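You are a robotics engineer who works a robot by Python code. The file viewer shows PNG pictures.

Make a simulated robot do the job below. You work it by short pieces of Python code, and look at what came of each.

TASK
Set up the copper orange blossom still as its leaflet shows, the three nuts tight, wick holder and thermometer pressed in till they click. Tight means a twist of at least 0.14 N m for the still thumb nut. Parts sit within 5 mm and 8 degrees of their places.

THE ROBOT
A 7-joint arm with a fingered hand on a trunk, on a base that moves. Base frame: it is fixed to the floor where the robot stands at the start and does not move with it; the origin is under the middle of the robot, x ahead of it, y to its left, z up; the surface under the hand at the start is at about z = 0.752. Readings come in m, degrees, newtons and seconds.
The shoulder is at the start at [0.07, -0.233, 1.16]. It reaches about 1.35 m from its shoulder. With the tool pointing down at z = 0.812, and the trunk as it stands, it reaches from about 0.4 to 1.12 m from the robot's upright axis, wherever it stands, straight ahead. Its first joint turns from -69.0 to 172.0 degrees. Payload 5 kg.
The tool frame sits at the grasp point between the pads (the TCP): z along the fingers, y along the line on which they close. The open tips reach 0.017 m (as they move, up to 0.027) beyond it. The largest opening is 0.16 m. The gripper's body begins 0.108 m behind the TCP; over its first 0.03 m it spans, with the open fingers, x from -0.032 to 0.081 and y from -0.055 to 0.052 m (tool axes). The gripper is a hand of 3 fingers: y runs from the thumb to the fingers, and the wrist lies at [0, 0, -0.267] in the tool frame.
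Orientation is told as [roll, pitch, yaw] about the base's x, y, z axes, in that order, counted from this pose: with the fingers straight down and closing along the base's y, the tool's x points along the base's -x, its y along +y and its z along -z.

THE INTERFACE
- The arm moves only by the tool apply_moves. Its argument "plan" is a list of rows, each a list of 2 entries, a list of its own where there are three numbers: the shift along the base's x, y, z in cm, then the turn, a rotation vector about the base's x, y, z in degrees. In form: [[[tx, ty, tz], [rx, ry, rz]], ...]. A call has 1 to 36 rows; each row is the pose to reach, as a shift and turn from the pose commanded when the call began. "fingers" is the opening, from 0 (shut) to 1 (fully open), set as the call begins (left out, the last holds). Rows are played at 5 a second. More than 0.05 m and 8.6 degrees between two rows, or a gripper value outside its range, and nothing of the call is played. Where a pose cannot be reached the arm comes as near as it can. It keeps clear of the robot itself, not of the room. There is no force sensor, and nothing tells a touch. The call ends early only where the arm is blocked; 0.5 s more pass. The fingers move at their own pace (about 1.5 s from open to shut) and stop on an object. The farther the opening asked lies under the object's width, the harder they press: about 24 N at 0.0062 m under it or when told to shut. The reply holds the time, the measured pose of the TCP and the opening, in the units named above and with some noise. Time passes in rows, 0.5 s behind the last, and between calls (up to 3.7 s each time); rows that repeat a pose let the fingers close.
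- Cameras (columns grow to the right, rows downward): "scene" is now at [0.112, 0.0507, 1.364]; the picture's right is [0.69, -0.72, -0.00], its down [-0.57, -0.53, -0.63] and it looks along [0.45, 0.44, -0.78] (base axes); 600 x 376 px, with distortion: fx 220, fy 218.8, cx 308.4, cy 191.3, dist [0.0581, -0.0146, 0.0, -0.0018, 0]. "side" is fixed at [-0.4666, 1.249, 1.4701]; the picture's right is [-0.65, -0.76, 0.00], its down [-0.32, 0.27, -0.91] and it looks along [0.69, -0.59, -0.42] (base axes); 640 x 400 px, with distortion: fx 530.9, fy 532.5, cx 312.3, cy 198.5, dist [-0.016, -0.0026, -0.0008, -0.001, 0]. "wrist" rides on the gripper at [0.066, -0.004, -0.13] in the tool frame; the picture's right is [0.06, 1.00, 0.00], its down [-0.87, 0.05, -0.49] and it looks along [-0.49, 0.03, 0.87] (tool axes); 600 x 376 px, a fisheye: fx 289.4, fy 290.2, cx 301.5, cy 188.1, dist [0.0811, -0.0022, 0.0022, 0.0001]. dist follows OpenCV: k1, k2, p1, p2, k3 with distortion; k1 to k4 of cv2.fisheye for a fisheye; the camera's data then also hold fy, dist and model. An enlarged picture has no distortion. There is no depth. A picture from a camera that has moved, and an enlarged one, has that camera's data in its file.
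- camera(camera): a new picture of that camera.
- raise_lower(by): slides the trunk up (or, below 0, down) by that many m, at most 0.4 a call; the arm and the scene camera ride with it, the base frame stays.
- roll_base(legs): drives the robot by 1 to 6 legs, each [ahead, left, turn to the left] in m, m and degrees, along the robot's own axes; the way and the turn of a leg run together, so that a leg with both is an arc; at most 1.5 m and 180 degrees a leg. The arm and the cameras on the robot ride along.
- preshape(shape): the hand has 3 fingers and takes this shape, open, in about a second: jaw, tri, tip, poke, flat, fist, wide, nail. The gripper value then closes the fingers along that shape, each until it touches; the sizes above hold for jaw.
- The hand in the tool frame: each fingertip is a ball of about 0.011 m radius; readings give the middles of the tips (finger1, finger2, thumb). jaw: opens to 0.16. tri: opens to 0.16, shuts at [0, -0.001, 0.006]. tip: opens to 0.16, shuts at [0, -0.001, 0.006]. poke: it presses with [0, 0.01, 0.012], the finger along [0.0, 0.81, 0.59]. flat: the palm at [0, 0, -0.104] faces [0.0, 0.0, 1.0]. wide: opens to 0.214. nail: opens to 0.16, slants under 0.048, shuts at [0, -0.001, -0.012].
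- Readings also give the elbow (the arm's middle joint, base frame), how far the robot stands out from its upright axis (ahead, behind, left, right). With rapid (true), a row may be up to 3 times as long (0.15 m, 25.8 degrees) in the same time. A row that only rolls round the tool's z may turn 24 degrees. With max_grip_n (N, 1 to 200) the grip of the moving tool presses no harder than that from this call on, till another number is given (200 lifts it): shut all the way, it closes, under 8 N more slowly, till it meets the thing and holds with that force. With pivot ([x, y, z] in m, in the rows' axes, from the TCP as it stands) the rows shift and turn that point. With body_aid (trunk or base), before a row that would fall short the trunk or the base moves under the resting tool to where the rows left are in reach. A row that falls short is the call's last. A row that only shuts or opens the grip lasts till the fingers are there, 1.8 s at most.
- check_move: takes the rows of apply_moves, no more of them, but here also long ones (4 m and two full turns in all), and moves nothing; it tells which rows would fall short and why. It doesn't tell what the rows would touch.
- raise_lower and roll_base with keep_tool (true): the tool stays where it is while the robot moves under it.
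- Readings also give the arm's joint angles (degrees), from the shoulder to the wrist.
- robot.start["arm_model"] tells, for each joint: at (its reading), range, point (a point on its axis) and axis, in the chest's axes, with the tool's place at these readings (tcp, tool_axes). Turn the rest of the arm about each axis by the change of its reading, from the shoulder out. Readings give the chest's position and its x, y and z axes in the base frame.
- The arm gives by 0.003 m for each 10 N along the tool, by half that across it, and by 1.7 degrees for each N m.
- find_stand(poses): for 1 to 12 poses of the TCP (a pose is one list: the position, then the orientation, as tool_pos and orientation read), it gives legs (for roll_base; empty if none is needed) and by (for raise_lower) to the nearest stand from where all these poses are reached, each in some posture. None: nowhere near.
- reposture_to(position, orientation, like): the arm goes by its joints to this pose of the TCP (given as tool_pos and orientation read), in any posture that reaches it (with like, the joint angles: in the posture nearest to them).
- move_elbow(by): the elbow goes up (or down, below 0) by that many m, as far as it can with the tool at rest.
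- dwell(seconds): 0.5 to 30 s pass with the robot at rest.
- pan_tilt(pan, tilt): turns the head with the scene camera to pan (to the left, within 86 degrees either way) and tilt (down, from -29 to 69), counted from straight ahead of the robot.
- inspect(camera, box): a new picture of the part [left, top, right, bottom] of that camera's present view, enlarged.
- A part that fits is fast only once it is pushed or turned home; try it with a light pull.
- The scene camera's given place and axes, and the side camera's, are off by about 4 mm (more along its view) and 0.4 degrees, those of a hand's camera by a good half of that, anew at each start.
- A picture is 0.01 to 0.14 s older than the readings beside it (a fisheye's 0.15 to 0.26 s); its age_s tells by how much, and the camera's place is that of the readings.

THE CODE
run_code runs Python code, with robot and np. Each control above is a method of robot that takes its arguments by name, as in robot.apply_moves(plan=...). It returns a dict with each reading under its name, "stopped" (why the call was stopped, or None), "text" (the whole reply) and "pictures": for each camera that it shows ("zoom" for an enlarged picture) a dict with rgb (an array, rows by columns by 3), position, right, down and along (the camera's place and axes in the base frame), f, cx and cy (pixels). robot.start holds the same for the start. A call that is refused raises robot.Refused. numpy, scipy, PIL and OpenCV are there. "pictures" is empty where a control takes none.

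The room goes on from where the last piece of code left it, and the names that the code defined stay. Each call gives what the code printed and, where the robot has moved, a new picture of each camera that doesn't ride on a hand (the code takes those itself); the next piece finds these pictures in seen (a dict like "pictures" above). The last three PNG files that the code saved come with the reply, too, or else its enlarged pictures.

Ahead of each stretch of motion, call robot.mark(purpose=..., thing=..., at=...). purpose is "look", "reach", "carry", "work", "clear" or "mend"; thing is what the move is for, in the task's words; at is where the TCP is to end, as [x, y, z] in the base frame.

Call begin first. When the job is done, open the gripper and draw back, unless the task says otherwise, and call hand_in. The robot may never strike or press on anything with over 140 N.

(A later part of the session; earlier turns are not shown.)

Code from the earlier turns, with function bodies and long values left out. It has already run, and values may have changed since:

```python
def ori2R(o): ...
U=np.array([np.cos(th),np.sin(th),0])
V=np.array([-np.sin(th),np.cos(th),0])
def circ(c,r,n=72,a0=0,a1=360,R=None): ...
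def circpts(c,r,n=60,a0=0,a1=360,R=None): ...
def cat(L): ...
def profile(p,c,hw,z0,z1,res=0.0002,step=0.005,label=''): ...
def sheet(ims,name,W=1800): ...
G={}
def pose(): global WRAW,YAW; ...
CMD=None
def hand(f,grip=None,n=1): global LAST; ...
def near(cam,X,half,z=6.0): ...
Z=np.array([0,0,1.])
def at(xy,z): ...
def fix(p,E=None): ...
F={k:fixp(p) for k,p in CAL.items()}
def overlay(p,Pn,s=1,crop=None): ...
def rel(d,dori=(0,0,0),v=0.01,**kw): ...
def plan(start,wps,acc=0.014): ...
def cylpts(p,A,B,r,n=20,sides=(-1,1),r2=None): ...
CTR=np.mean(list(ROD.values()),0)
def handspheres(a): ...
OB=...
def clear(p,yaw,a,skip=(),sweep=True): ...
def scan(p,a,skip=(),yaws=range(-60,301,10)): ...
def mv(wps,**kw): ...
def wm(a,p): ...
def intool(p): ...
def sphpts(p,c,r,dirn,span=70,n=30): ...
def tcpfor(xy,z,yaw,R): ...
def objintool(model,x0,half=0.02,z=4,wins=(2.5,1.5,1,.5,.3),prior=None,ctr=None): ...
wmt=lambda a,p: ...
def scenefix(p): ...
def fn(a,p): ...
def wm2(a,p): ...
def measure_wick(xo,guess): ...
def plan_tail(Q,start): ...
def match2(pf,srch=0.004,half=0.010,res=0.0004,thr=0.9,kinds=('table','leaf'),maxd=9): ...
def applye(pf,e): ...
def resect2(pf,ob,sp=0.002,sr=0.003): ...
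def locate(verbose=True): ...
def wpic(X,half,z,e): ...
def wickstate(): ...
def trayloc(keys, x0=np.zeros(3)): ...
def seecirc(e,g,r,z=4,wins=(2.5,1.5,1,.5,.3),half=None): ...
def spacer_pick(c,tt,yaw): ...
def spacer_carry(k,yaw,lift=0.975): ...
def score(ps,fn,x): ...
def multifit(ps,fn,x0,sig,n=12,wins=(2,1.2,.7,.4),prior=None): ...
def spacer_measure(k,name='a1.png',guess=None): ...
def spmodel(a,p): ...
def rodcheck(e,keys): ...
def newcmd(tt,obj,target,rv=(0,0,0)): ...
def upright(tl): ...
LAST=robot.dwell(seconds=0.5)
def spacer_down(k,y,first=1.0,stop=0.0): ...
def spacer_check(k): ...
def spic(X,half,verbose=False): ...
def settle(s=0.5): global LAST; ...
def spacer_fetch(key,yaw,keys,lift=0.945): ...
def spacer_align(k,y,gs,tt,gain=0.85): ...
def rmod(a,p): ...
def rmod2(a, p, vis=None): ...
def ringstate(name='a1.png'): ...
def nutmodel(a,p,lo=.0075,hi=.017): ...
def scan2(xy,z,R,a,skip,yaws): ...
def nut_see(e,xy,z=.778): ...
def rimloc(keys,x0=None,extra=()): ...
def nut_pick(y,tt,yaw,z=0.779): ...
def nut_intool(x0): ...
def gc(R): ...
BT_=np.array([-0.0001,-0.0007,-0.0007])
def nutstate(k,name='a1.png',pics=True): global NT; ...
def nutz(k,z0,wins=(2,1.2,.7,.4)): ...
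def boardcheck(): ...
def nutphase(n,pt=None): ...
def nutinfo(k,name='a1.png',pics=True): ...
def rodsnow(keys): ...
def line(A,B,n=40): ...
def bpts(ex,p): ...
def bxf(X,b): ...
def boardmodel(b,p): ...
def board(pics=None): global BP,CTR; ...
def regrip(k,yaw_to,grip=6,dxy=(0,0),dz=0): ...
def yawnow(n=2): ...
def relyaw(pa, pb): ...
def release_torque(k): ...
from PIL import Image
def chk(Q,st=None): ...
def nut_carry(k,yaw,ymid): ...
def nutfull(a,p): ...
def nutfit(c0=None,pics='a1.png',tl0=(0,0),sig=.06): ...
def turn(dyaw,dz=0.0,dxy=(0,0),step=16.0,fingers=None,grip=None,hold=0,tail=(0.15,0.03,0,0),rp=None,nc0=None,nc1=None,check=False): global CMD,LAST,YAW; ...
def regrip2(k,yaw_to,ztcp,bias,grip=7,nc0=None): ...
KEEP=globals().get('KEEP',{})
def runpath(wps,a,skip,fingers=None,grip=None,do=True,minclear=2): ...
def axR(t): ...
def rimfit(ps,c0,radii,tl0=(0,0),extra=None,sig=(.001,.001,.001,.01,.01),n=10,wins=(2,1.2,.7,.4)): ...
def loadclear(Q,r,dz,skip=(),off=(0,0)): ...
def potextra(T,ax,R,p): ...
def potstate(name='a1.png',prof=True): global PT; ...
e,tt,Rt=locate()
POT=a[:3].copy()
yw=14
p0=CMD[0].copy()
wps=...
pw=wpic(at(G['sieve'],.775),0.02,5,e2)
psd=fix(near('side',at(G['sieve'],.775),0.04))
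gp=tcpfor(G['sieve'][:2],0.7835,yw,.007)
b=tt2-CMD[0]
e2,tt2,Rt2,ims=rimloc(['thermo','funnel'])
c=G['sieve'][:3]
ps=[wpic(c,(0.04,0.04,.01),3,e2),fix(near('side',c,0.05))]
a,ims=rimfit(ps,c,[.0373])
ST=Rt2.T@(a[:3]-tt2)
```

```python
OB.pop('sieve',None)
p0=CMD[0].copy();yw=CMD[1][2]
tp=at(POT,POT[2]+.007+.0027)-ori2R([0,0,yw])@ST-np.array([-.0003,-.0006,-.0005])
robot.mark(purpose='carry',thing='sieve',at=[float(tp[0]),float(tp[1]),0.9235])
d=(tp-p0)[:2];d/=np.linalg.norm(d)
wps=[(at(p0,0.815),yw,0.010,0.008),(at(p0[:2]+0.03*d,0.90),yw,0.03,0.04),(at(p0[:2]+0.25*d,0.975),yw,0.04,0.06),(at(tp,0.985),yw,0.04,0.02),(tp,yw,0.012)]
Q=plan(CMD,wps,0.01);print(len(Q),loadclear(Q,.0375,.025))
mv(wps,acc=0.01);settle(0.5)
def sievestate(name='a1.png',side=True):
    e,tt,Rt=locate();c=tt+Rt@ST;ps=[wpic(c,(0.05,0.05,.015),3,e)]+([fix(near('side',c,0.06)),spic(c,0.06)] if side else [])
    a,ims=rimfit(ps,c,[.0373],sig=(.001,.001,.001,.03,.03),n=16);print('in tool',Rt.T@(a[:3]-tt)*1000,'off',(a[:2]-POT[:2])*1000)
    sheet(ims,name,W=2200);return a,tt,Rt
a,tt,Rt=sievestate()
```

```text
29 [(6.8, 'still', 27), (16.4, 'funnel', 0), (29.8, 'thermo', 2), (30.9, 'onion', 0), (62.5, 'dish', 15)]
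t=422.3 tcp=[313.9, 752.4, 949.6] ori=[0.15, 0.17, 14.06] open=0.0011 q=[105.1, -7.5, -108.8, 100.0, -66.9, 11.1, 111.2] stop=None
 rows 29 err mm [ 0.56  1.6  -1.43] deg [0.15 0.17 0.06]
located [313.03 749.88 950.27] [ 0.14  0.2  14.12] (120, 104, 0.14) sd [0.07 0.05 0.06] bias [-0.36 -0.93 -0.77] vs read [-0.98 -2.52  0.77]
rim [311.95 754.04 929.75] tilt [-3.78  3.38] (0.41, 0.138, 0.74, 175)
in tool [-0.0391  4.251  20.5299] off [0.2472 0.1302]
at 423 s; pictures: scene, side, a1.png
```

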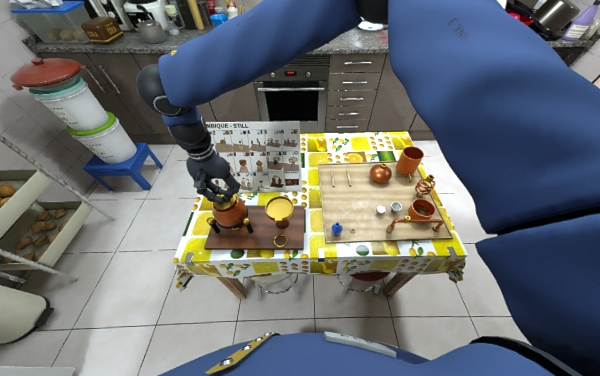

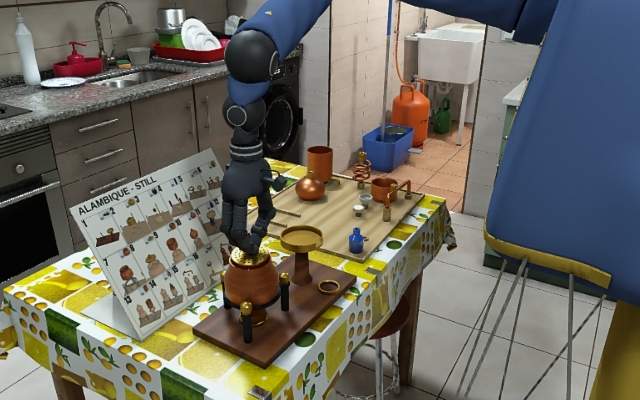

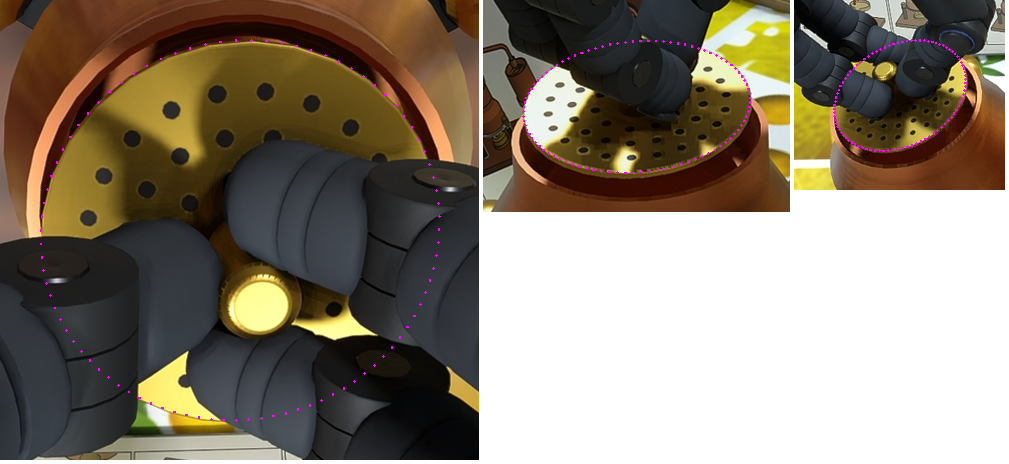

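```python
print(LAST['fingertips'])
p,o=newcmd(tt,a[:3],at(POT,.9015),upright(a[3:]*0.9))
mv([(p+0.02*Z,o,0.004,0.001),(p+0.005*Z,o,0.006,0.001),(p,o,0.003)])
ST=Rt.T@(a[:3]-tt)
a,tt,Rt=sievestate(side=False);print(LAST['fingertips'])
```

```text
[[0.0151, 0.011, 0.0062], [-0.015, 0.0047, 0.0048], [0.0001, -0.0107, 0.0031]]
t=425.8 tcp=[314.3, 748.9, 922.0] ori=[4.05, 2.92, 14.26] open=0.0011 q=[101.5, -4.6, -109.1, 100.5, -63.5, 9.0, 109.2] stop=None
 rows 15 err mm [-0.04 -0.67 -0.46] deg [0.27 0.36 0.18]
located [313.64 748.49 921.99] [ 4.1   2.96 14.2 ] (63, 53, 0.11) sd [0.07 0.06 0.06] bias [-0.71 -1.11 -0.46] vs read [-0.67 -0.44  0.01]
rim [310.09 753.27 911.74] tilt [9.23 3.32] (0.38, 0.051, 0.94, 49)
in tool [ 1.7342  4.7594 10.7137] off [-1.6141 -0.637 ]
[[0.0151, 0.011, 0.0062], [-0.015, 0.0047, 0.0048], [0.0001, -0.0107, 0.0031]]
at 426 s; pictures: scene, side, a1.png
```

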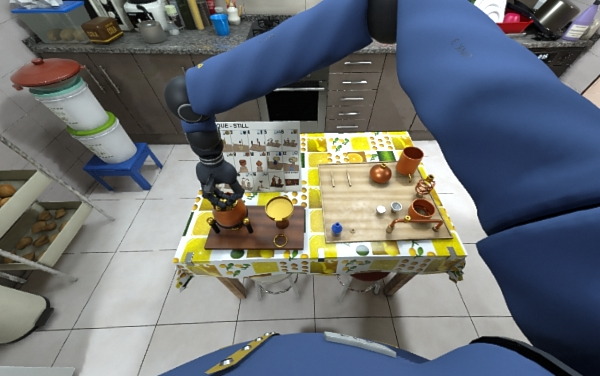

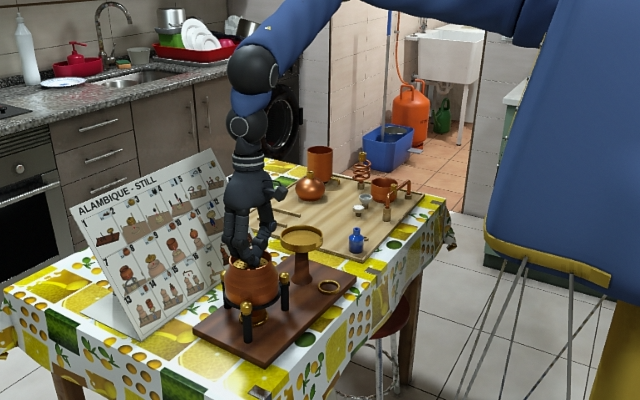

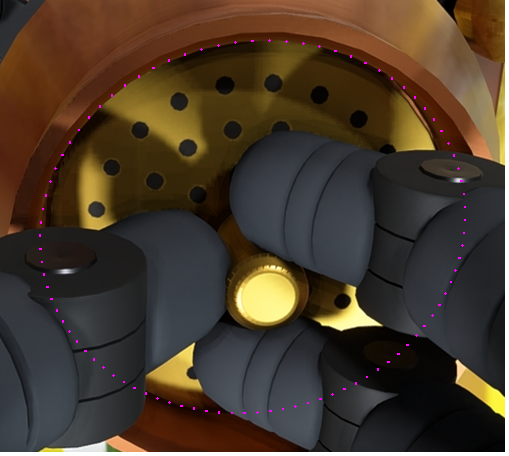

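```python
robot.mark(purpose='clear',thing='sieve',at=[float(CMD[0][0]),float(CMD[0][1]),0.965])
p0=CMD[0].copy();o0=CMD[1].copy()
hand(0.08)
mv([(at(p0,0.945),o0,0.008,0.004),(at(p0+np.array([.004,-.008,0]),0.975),[0,0,18],0.016)])
e,tt,Rt=locate();c=at(POT,.9019)
ps=[wpic(c+.005*Z,(0.05,0.05,.02),3,e),fix(near('side',c+.01*Z,0.06)),spic(c+.01*Z,0.06)]
def knob(x,p): return cat([circpts(x[:3],.0047,40)])
x,q=multifit(ps,knob,at(POT,.9262),[.001,.001,.001],n=16,wins=(2,1.2,.7,.4));print('knob top',x*1000,q)
sheet([overlay(p,np.vstack([knob(x,p)[0],circ(at(x,x[2]-.0243),.0373,60)]),s) for p,s in zip(ps,(1,1.5,1.5))],'a1.png',W=2300)
```

```text
t=427.0 tcp=[314.3, 749.0, 921.9] ori=[4.04, 2.92, 14.26] open=0.0115 q=[101.5, -4.6, -109.1, 100.5, -63.5, 9.0, 109.2] stop=None
 tips [[14.2, 17.2, 7.2], [-14.8, 16.9, 7.7], [0.4, -18.0, 4.8]]
t=429.1 tcp=[319.6, 741.9, 973.4] ori=[0.01, 0.2, 17.96] open=0.0108 q=[107.0, -6.2, -107.8, 101.4, -67.5, 12.8, 107.4] stop=None
 rows 10 err mm [ 1.2   0.35 -1.63] deg [ 0.01  0.2  -0.04]
located [318.14 740.31 973.4 ] [ 0.03  0.29 18.01] (129, 106, 0.15) sd [0.06 0.05 0.05] bias [-0.22 -1.29 -1.6 ] vs read [-1.42 -1.64  0.02]
knob top [312.9512 753.6883 925.9443] (0.44, 0.114, 0.77, 77)
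at 429 s; pictures: scene, side, a1.png
```

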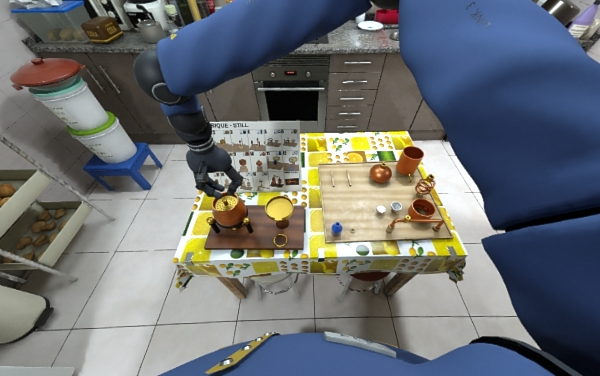

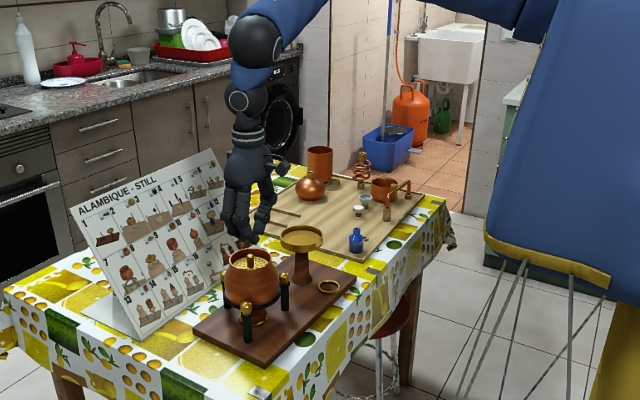

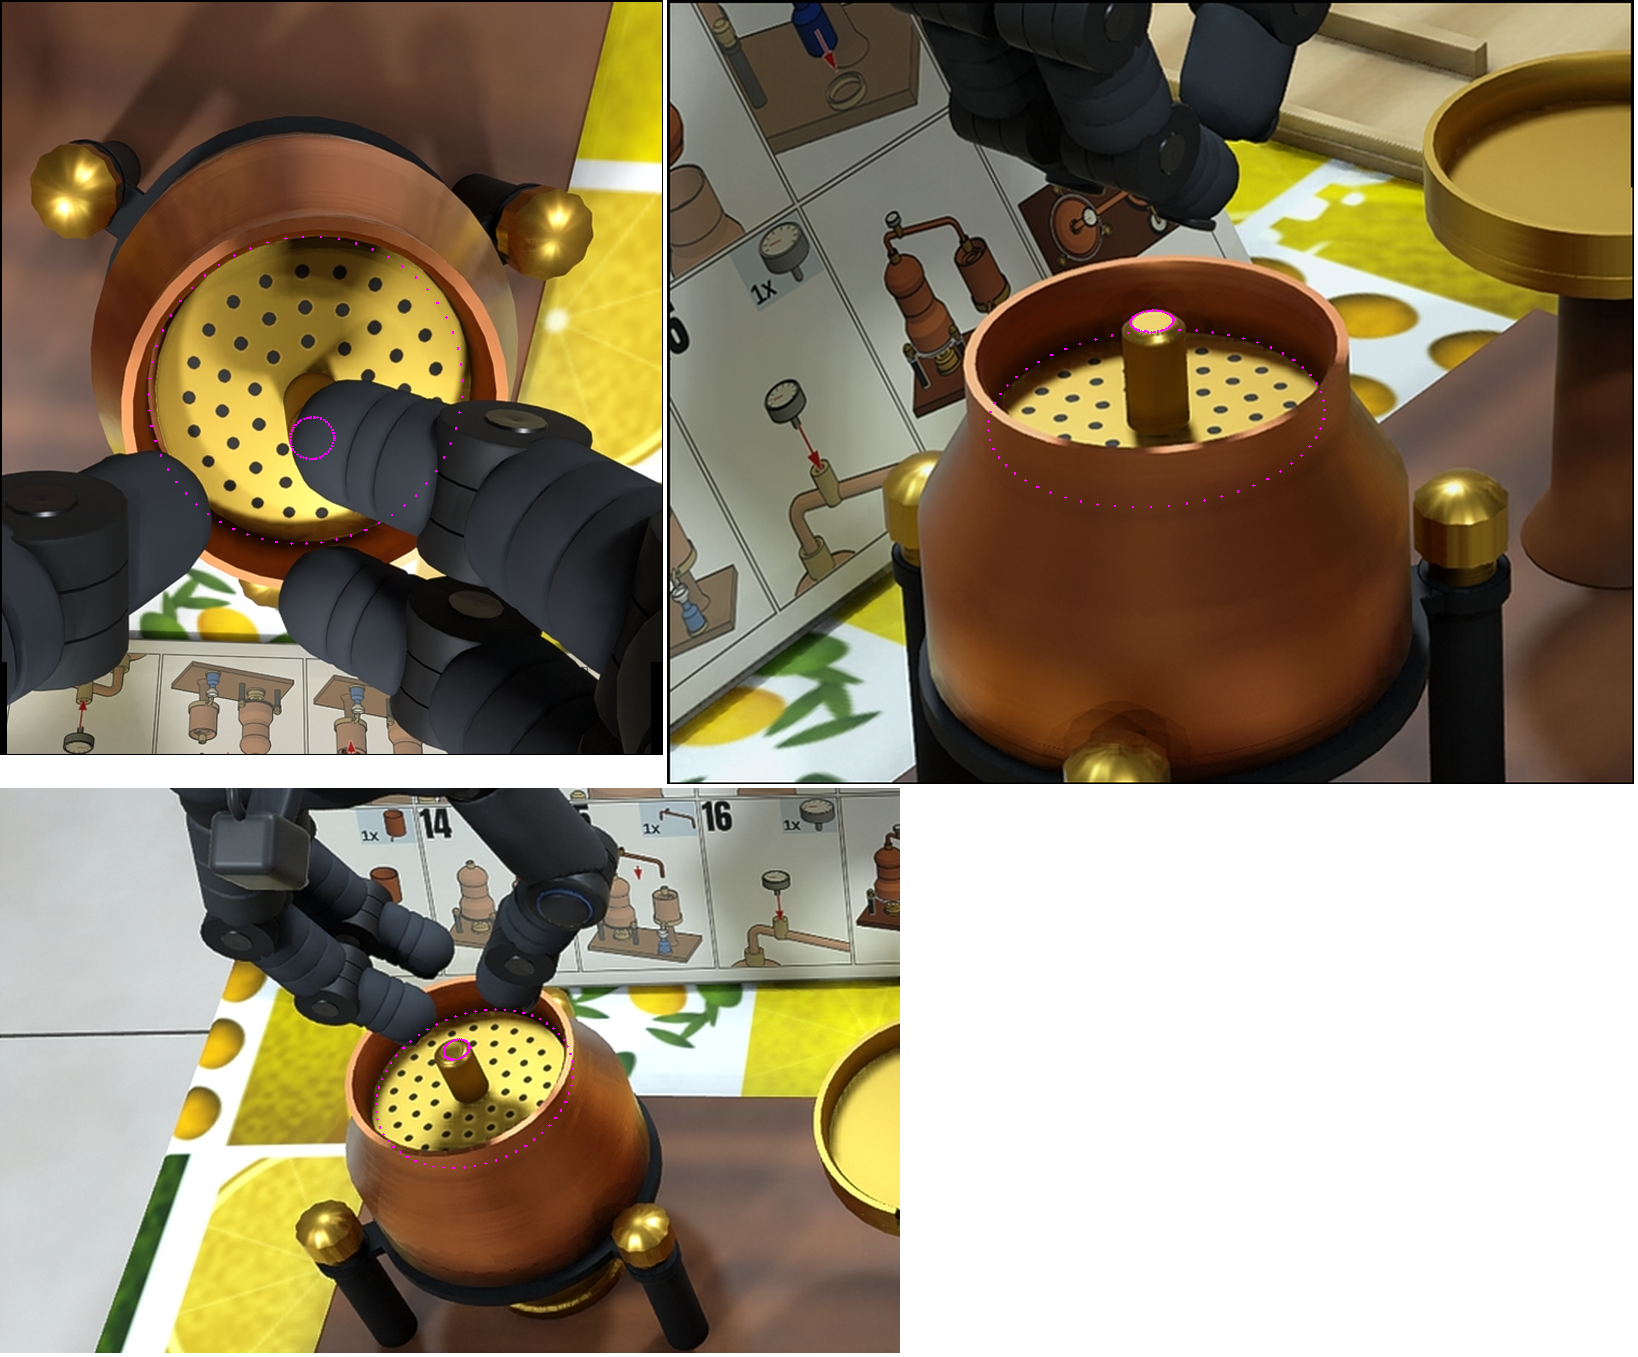

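```python
OB['still'].append((POT[0],POT[1],.007,.9263))
scan2(G['column'][:2],.811,.0424,.060,('column',),range(-30,60,5))
c=at(G['column'],.79);psd=fix(near('side',c,0.06));pc=spic(c,0.06)
c2=at(G['onion'],.80);psd2=fix(near('side',c2,0.06));pc2=spic(c2,0.06)
sheet([profile(psd,c,0.055,0.735,0.845,res=0.00018),profile(pc,c,0.055,0.71,0.865,res=0.00022),profile(KEEP['n2']['column'],c,0.055,0.71,0.865,res=0.00022),profile(psd2,c2,0.055,0.735,0.86,res=0.00018),profile(pc2,c2,0.055,0.72,0.87,res=0.00022),profile(F['wrist1'],c2,0.055,0.72,0.87,res=0.00022)],'a1.png',W=1700)
```

```text
-30:2pip -25:5pip -20:8fun -15:5fun -10:4fun -5:4fun 0:6fun 5:8fun 10:7fun 15:5fun 20:4fun 25:5fun 30:6fun 35:9fun 40:10pip 45:6pip 50:1pip 55:-3pip
at 429 s; pictures: a1.png
```

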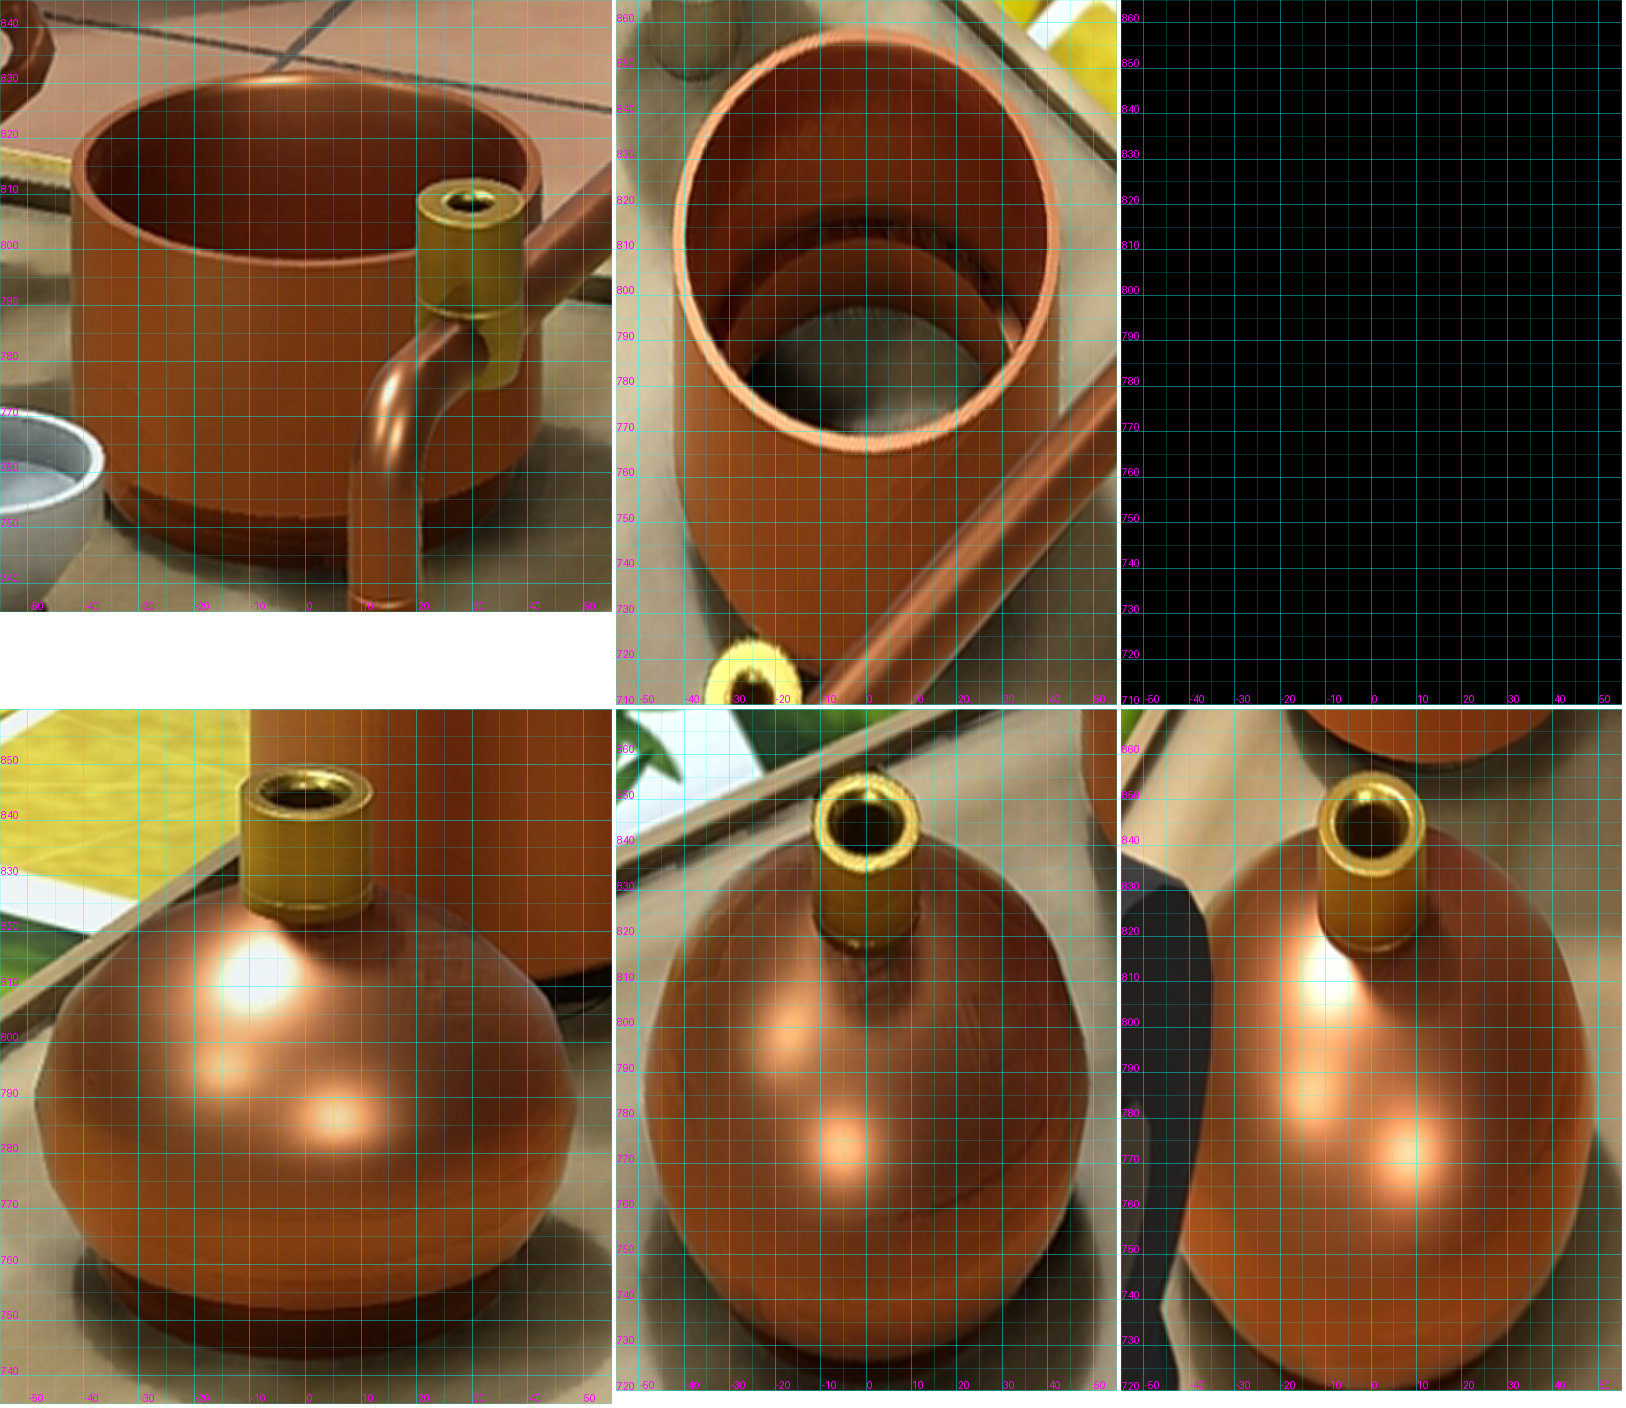

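```python
yw=36;gp=tcpfor(G['column'][:2],0.8115,yw,.0424)-np.array([-.0005,-.0004,-.0007]);p0=CMD[0].copy()
robot.mark(purpose='reach',thing='column',at=[float(v) for v in gp])
wps=[(at(p0+np.array([0.03,-0.07,0]),0.975),CMD[1][2]+2,0.035,0.02),(at(gp+np.array([-0.015,0.035,0]),0.93),yw,0.045,0.04),(at(gp,0.865),yw,0.03,0.01),(gp,yw,0.013)]
runpath(wps,.0605,('column',),fingers=0.615);settle(0.5)
e2,tt2,Rt2,ims=rimloc(['column'])
print((tcpfor(G['column'][:2],0.8115,yw,.0424)-tt2)*1000)
sheet(ims+[Image.fromarray(WRAW['rgb'])],'a1.png')
```

```text
rows 27 clear [(9.0, 'funnel', 24), (9.0, 'funnel', 25), (9.0, 'funnel', 26)]
t=435.2 tcp=[574.3, 74.4, 811.9] ori=[0.28, 0.3, 36.03] open=0.0967 q=[100.0, 63.2, -124.2, 113.4, -65.2, -5.6, 29.5] stop=None
 rows 27 err mm [-0.18  1.84 -0.32] deg [0.28 0.3  0.03]
rimloc [574.77  73.24 811.72] (0.84, 0.054, 0.99, 163) bias [ 0.27  0.68 -0.48]
[-0.7686 -1.0827 -0.2241]
at 436 s; pictures: scene, side, a1.png
```

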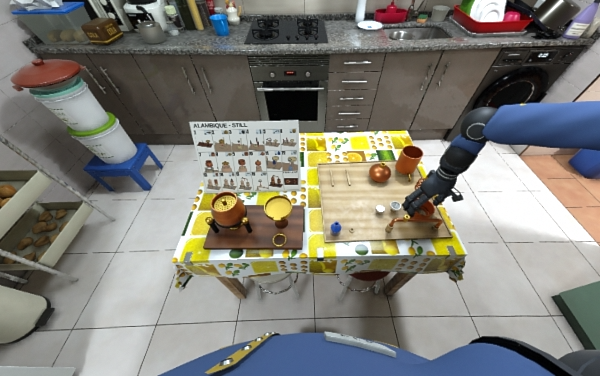

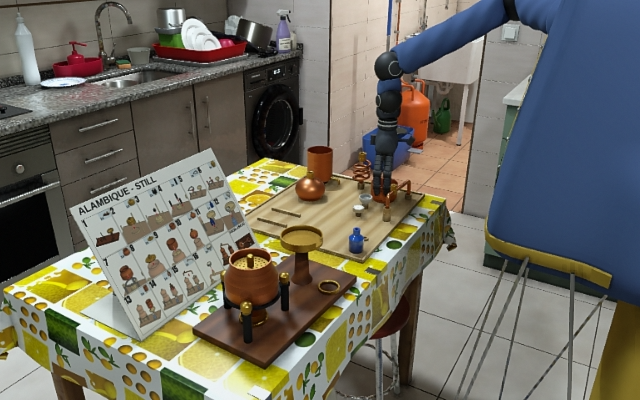

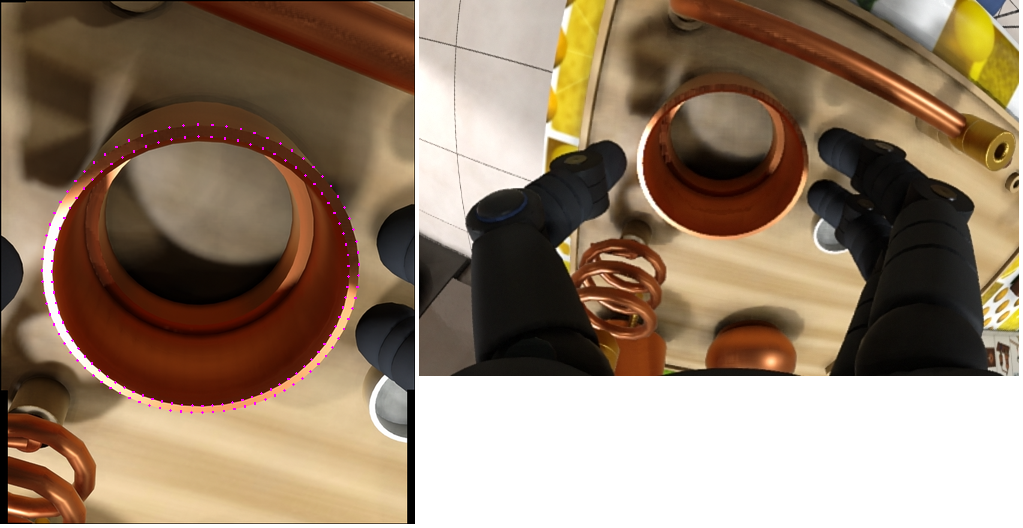

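```python
KEEP['col']={'pipe':wpic(np.array([.495,.09,.81]),(0.04,0.1,.05),2.5,e2),'coil':wpic(at(G['coil'],.82),(0.04,.04,.06),3,e2)}
hand(0,grip=20,n=2)
e2,tt2,Rt2,ims=rimloc(['column']);CT=Rt2.T@(G['column'][:3]-tt2);print(CT*1000)
OB.pop('column',None)
p0=CMD[0].copy();yw=CMD[1][2];yw2=30
tp=at(POT,POT[2]+.011+.056)-ori2R([0,0,yw2])@CT-np.array([-.0004,-.0007,-.0009])
robot.mark(purpose='carry',thing='column',at=[float(tp[0]),float(tp[1]),0.959])
d=(tp-p0)[:2];d/=np.linalg.norm(d)
wps=[(at(p0,0.89),yw,0.016,0.012),(at(p0[:2]+0.04*d,0.97),yw,0.035,0.05),(at(p0[:2]+0.3*d,1.015),yw-2,0.045,0.06),(at(tp,1.02),yw2,0.042,0.02),(tp,yw2,0.012)]
Q=plan(CMD,wps,0.011);print(len(Q),loadclear(Q,.0425,.053))
mv(wps,acc=0.011);settle(0.5)
def colextra(T,ax,R,p):
    if p.get('cam')=='wrist': return []
    hdg=np.degrees(np.arctan2(*(p['position'][:2]-T[:2])[::-1]))
    return [cylpts(p,T-.015*ax,T-.042*ax,.0424,14),circpts(T-.044*ax,.0424,40,hdg-70,hdg+70,R=R)]
def colstate(name='a1.png'):
    e,tt,Rt=locate();c=tt+Rt@CT;ps=[wpic(c,(0.05,0.05,.01),3,e),fix(near('side',c-.04*Z,0.07)),spic(c-.04*Z,0.07)];ps[0]['cam']='wrist'
    a,ims=rimfit(ps,c,[.0424,.0398],extra=colextra);print('in tool',Rt.T@(a[:3]-tt)*1000)
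    B=a[:3]-.056*axR(a[3:])[0];print('bottom',B*1000,(B[:2]-POT[:2])*1000)
    sheet([ims[0],profile(ps[1],at(POT,.93),0.07,0.885,1.02,res=0.00022),profile(ps[2],at(POT,.93),0.07,0.86,1.04,res=0.00028)],name,W=2000);return a,B,tt
a,B,tt=colstate()
```

```text
t=437.4 tcp=[574.3, 74.4, 811.7] ori=[0.28, 0.31, 36.03] open=0.0754 q=[100.0, 63.2, -124.3, 113.4, -65.2, -5.6, 29.5] stop=None
 tips [[15.2, 48.3, 5.9], [-15.3, 48.0, 6.2], [0.6, -50.0, 5.4]]
rimloc [574.85  73.45 811.58] (0.82, 0.054, 0.99, 160) bias [ 0.35  0.9  -0.62]
[ 1.4198  0.7725 -3.6774]
31 [(4.0, 'still', 29), (20.0, 'pipe', 0), (26.5, 'rests', 0), (29.7, 'coil', 0), (33.4, 'funnel', 0)]
t=444.3 tcp=[312.0, 754.7, 981.4] ori=[0.02, 0.35, 30.09] open=0.0755 q=[108.0, -7.6, -107.7, 100.1, -67.2, 14.2, 95.6] stop=None
 rows 31 err mm [-1.7   0.05 -1.93] deg [0.02 0.35 0.09]
located [313.03 753.68 981.8 ] [ 0.04  0.27 30.04] (92, 81, 0.1) sd [0.05 0.06 0.05] bias [-0.69 -0.97 -1.53] vs read [ 1.01 -1.02  0.2 ]
rim [311.69 753.39 985.54] tilt [-0.14  0.19] (0.67, 0.068, 0.93, 559)
in tool [ 1.3182  0.4219 -3.7298]
bottom [311.8258 753.2047 929.5412] [ 0.1234 -0.7066]
at 445 s; pictures: scene, side, a1.png
```

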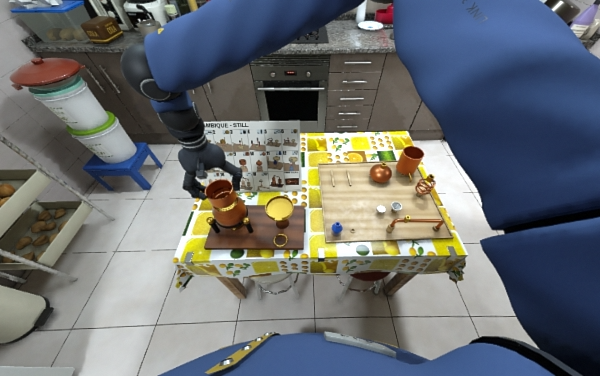

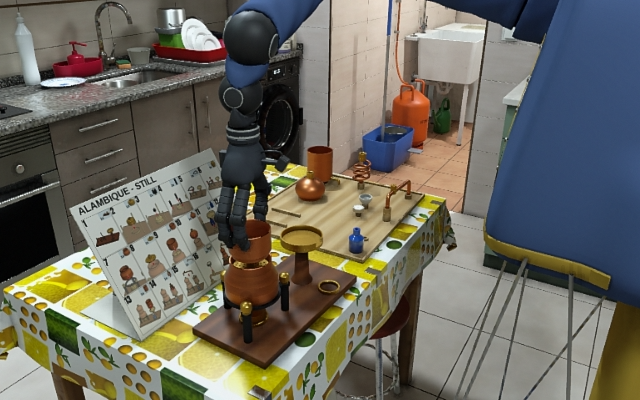

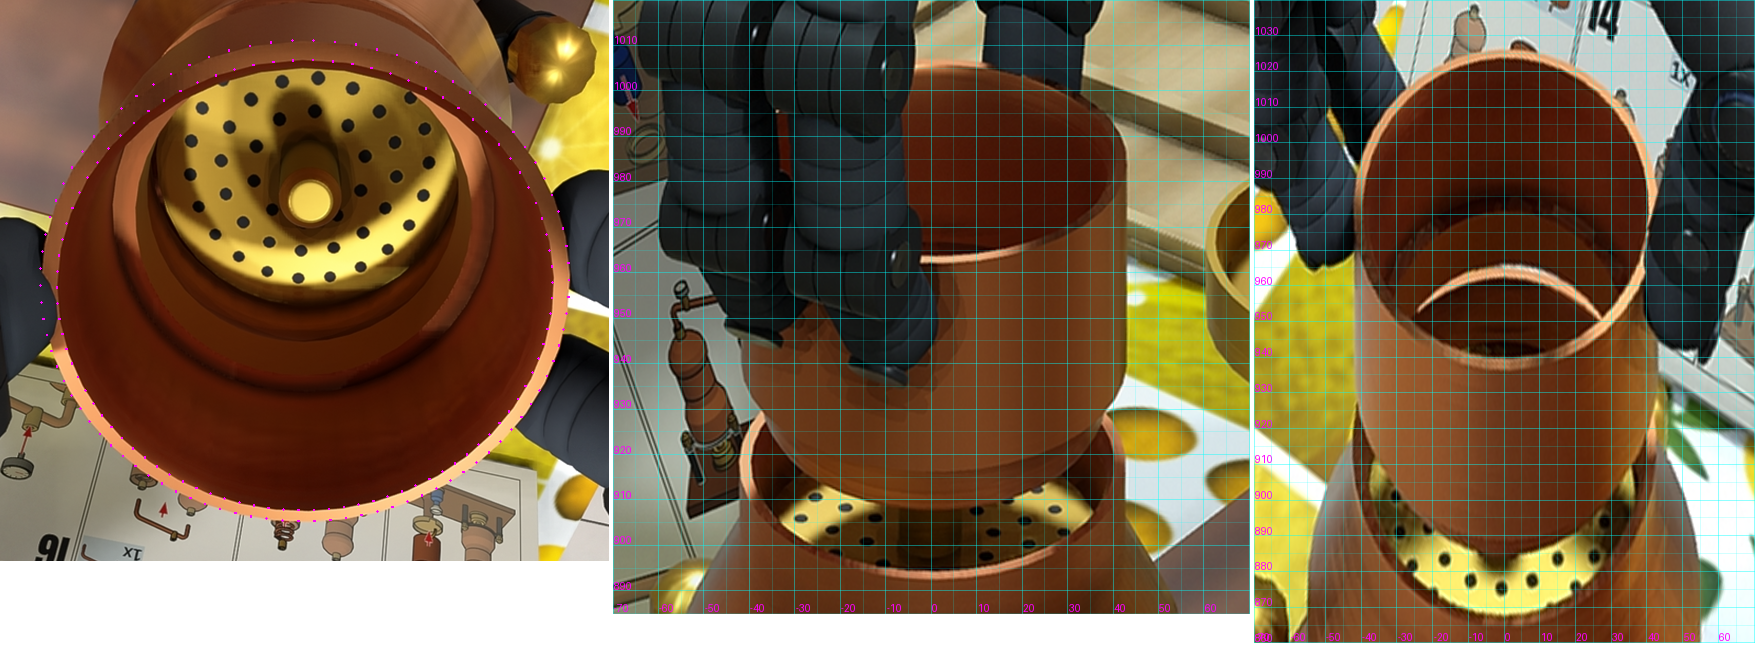

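```python
p,o=newcmd(tt,B,at(POT,.9631-.056-0.0012))
mv([(p+0.017*Z,o,0.004,0.001),(p+0.004*Z,o,0.005,0.001),(p,o,0.003)])
a,B,tt=colstate()
```

```text
t=446.9 tcp=[313.7, 755.6, 959.1] ori=[0.19, 0.22, 29.99] open=0.0751 q=[106.9, -8.1, -109.1, 99.6, -66.0, 13.1, 95.6] stop=None
 rows 10 err mm [ 0.15  0.23 -0.62] deg [ 0.19  0.22 -0.01]
located [312.84 755.1  959.36] [ 0.14  0.28 30.04] (93, 84, 0.1) sd [0.05 0.05 0.05] bias [-0.75 -0.25 -0.33] vs read [-0.9  -0.49  0.29]
rim [311.55 754.8  963.14] tilt [-0.    0.07] (0.59, 0.091, 0.86, 557)
in tool [ 1.2927  0.3881 -3.7667]
bottom [311.5545 754.7311 907.1356] [-0.1479  0.8198]
at 447 s; pictures: scene, side, a1.png
```

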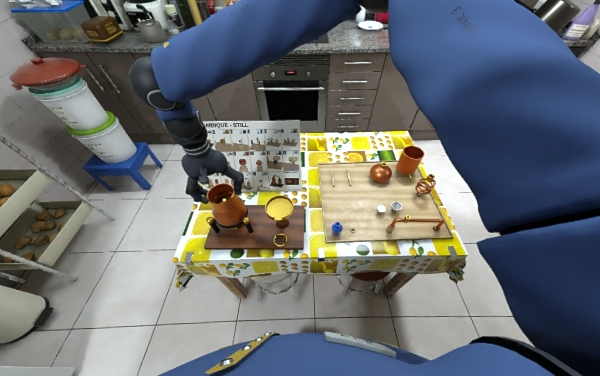

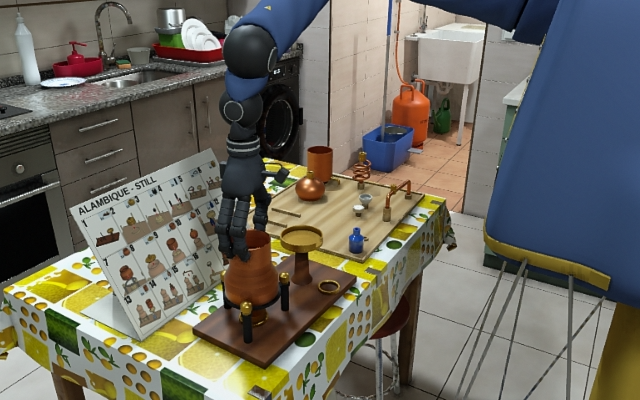

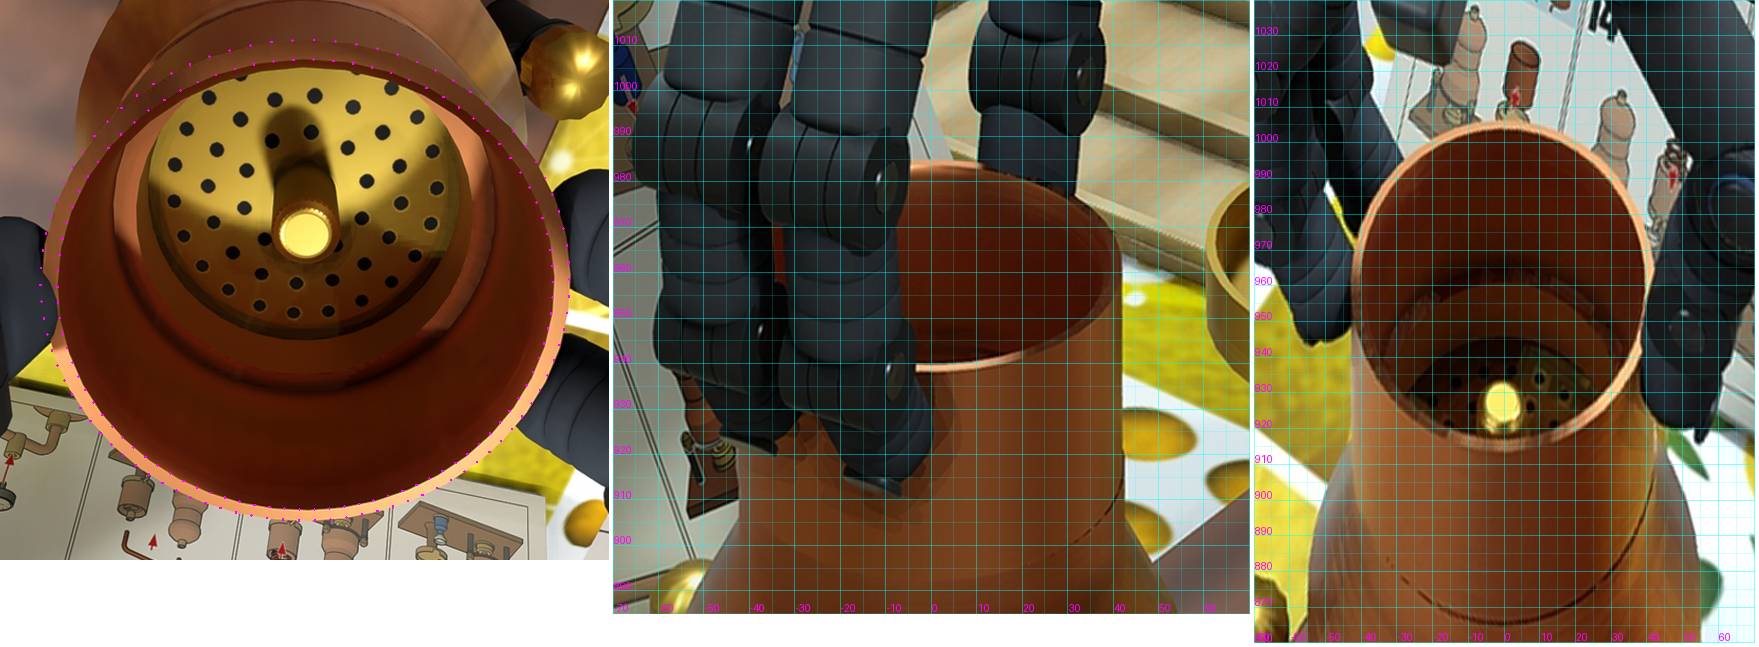

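```python
COL=a[:3].copy();OB['still']=[(POT[0],POT[1],.055,.888),(COL[0],COL[1],.043,.9633)]
scan2(G['onion'][:2],.7945,.049,.069,('onion',),range(-60,130,10))
pc=spic(at(G['cond'],.81),0.08);psd=fix(near('side',at(G['cond'],.81),0.08))
sheet([Image.fromarray(pc['rgb']).resize((pc['rgb'].shape[1]*2,pc['rgb'].shape[0]*2),Image.LANCZOS),Image.fromarray(psd['rgb']).resize((psd['rgb'].shape[1]*3//2,psd['rgb'].shape[0]*3//2),Image.LANCZOS)],'a1.png',W=2300)
```

```text
-60:66con -50:74con -40:71con -30:62con -20:51con -10:39con 0:27con 10:17con 20:10con 30:5con 40:4con 50:8con 60:16con 70:25con 80:36con 90:45con 100:40con 110:36con 120:35con
at 447 s; pictures: none, as the robot has not moved
```

```python
robot.mark(purpose='clear',thing='column',at=[float(CMD[0][0]),float(CMD[0][1]),0.995])
p0=CMD[0].copy();y0=CMD[1][2]
hand(0.72)
yw=5;gp=tcpfor(G['onion'][:2],0.7945,yw,.049)-np.array([-.0003,-.0002,-.0007])
robot.mark(purpose='reach',thing='onion head',at=[float(v) for v in gp])
wps=[(at(p0,1.005),y0,0.018,0.012),(at(p0+np.array([0.05,-0.08,0]),1.005),y0-4,0.04,0.03),(at(gp+np.array([-0.02,0.025,0]),0.93),yw,0.045,0.035),(at(gp,0.87),yw,0.03,0.01),(gp,yw,0.015)]
runpath(wps,.069,('onion',),fingers=0.72);settle(0.5)
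e2,tt2,Rt2=trayloc([])
pw=wpic(G['onion'][:3],0.016,4,e2)
x,q=multifit([pw],lambda x,p:circpts(at(x,G['onion'][2]),.0118,60),G['onion'][:2],[.001,.001]);print(x*1000,q,(x-G['onion'][:2])*1000,'in tool',Rt2.T@(at(x,G['onion'][2])-tt2)*1000)
sheet([overlay(pw,circpts(at(x,G['onion'][2]),.0118,60)[0]),Image.fromarray(WRAW['rgb'])],'a1.png')
```

```text
t=448.5 tcp=[313.8, 755.5, 959.2] ori=[0.08, 0.21, 29.99] open=0.112 q=[106.9, -8.2, -109.2, 99.6, -66.0, 13.1, 95.6] stop=None
 tips [[15.1, 68.6, 5.0], [-14.9, 67.6, 6.5], [0.3, -69.4, 4.9]]
rows 29 clear [(14.8, 'still', 0), (21.4, 'still', 1), (22.0, 'cond', 23)]
t=455.2 tcp=[734.6, 246.2, 795.5] ori=[0.39, 0.29, 5.11] open=0.1121 q=[97.2, 39.0, -125.0, 88.2, -59.5, 6.5, 62.1] stop=None
 rows 29 err mm [0.13 0.95 0.3 ] deg [0.39 0.29 0.11]
located [734.07 245.2  795.46] [0.39 0.24 5.1 ] (68, 65, 0.14) sd [0.07 0.08 0.13] bias [-0.35 -0.02  0.26] vs read [-0.47 -0.78  0.06]
[734.6585 246.643 ] (0.76, 0.104, 0.9, 60) [0.588  0.4541] in tool [ -0.505    1.721  -49.3326]
at 456 s; pictures: scene, side, a1.png
```

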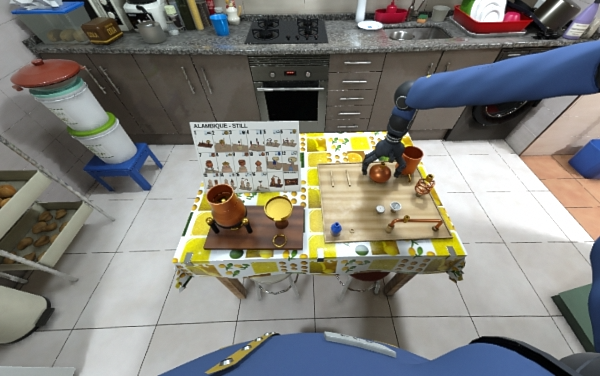

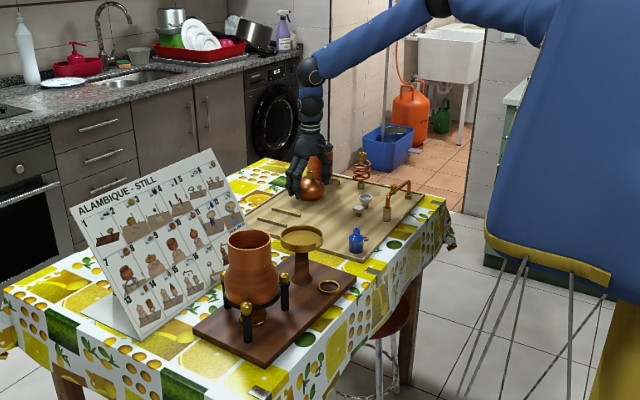

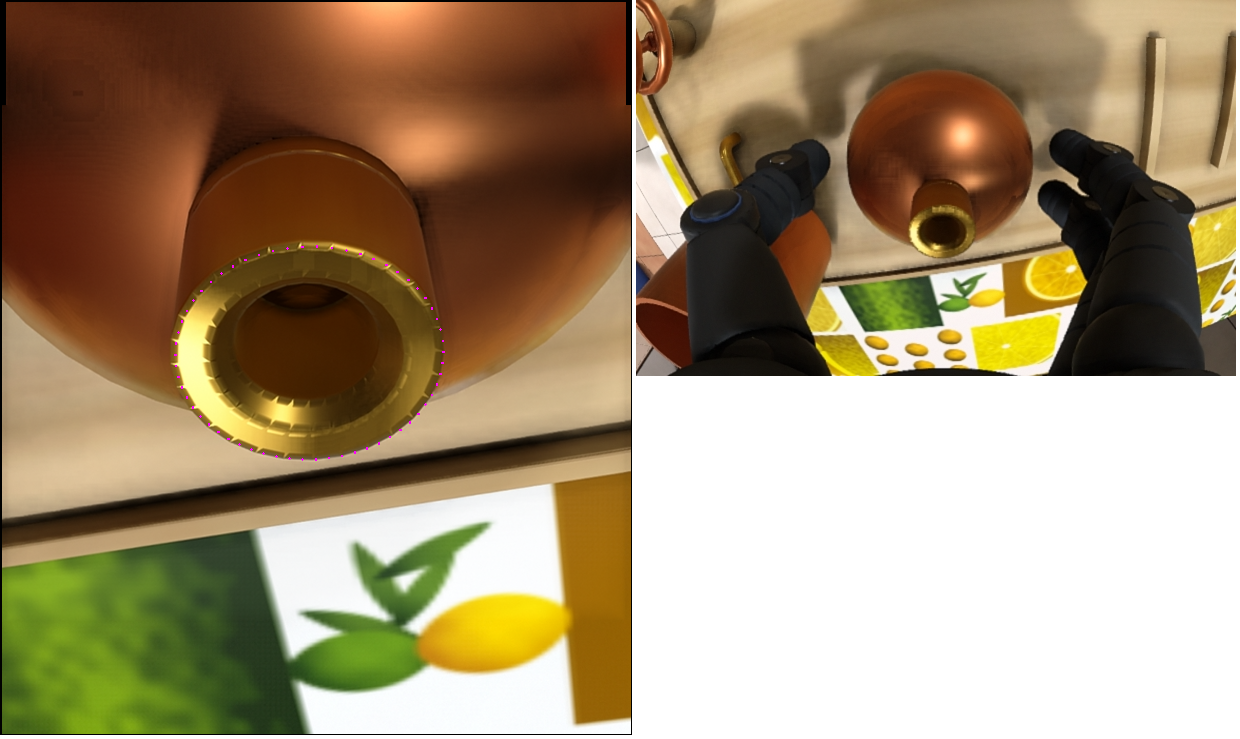

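```python
KEEP['onion']={'spout':wpic(np.array([.752,.118,.775]),(0.035,0.03,.02),4,e2),'coil':wpic(at(G['coil'],.80),(0.04,.04,.04),3,e2),'sock':pw}
hand(0,grip=200,n=2)
def sockintool(x0):
    t,o=pose();pt=intool(near('wrist',t+ori2R(o)@x0,0.016,4))
    y,q=multifit([pt],lambda a,p:circpts([a[0],a[1],x0[2]],.0118,60),x0[:2],[.001,.001],n=8);print('socket in tool',y*1000,q);return np.r_[y,x0[2]]
OT=sockintool(np.array([-.0005,.0015,-.0493]))
OB.pop('onion',None)
p0=CMD[0].copy();yw=CMD[1][2];yw2=10
tp=at(CTR,COL[2]+.009+.0855)-ori2R([0,0,yw2])@OT-np.array([-.0006,-.0007,-.0012])
robot.mark(purpose='carry',thing='onion head',at=[float(tp[0]),float(tp[1]),0.987])
d=(tp-p0)[:2];d/=np.linalg.norm(d)
wps=[(at(p0,0.835),yw,0.014,0.012),(np.array([.66,.29,.95]),yw,0.035,0.05),(np.array([.43,.55,1.045]),yw+3,0.045,0.06),(at(tp,1.045),yw2,0.042,0.02),(tp,yw2,0.012)]
Q=plan(CMD,wps,0.011);print(len(Q),loadclear(Q,.049,.037));print([(round(q[:3]@U,3),round(q[:3]@V,3),round(q[2],3)) for q in Q[5:20]])
mv(wps,acc=0.011);settle(0.5)
e,tt,Rt=locate();OT2=sockintool(OT)
c=tt+Rt@OT2;ps=[wpic(c,0.016,4,e),fix(near('side',c-.05*Z,0.07)),spic(c-.05*Z,0.07)];ps[0]['cam']='wrist'
sheet([Image.fromarray(ps[0]['rgb']),profile(ps[1],at(CTR,1.0),0.07,0.93,1.07,res=0.00022),profile(ps[2],at(CTR,1.0),0.07,0.91,1.09,res=0.00028)],'a1.png',W=2000)
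```

```text
t=457.6 tcp=[734.5, 245.9, 795.3] ori=[0.37, 0.31, 5.07] open=0.0864 q=[97.2, 39.0, -125.0, 88.2, -59.5, 6.5, 62.1] stop=None
 tips [[15.9, 51.6, 6.5], [-15.0, 54.1, 5.5], [-0.4, -57.1, 4.8]]
socket in tool [-0.3739  0.7133] (0.69, 0.113, 0.85, 60)
28 [(9.2, 'still', 26), (40.6, 'cond', 0), (102.7, 'coil', 0), (105.7, 'dish', 13), (107.1, 'nutB', 26)]
[(np.float64(0.736), np.float64(0.056), np.float64(0.911)), (np.float64(0.721), np.float64(0.077), np.float64(0.937)), (np.float64(0.704), np.float64(0.107), np.float64(0.958)), (np.float64(0.687), np.float64(0.145), np.float64(0.97)), (np.float64(0.669), np.float64(0.184), np.float64(0.982)), (np.float64(0.652), np.float64(0.224), np.float64(0.994)), (np.float64(0.635), np.float64(0.263), np.float64(1.005)), (np.float64(0.617), np.float64(0.302), np.float64(1.017)), (np.float64(0.6), np.float64(0.341), np.float64(1.029)), (np.float64(0.584), np.float64(0.38), np.float64(1.038)), (np.float64(0.571), np.float64(0.421), np.float64(1.044)), (np.float64(0.561), np.float64(0.461), np.float64(1.045)), (np.float64(0.552), np.float64(0.501), np.float64(1.045)), (np.float64(0.543), np.float64(0.542), np.float64(1.045)), (np.float64(0.534), np.float64(0.581), np.float64(1.045))]
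t=464.1 tcp=[311.5, 755.2, 1009.8] ori=[0.34, 0.48, 9.87] open=0.086 q=[110.0, -6.9, -106.2, 100.8, -67.6, 16.1, 116.1] stop=None
 rows 28 err mm [-0.13  1.65  0.25] deg [ 0.34  0.48 -0.13]
located [ 311.09  753.21 1008.61] [0.29 0.42 9.9 ] (86, 77, 0.07) sd [0.06 0.04 0.06] bias [-0.55 -0.29 -0.92] vs read [-0.32 -1.94 -1.17]
socket in tool [-0.2678  0.3503] (0.68, 0.077, 0.87, 54)
at 465 s; pictures: scene, side, a1.png
```

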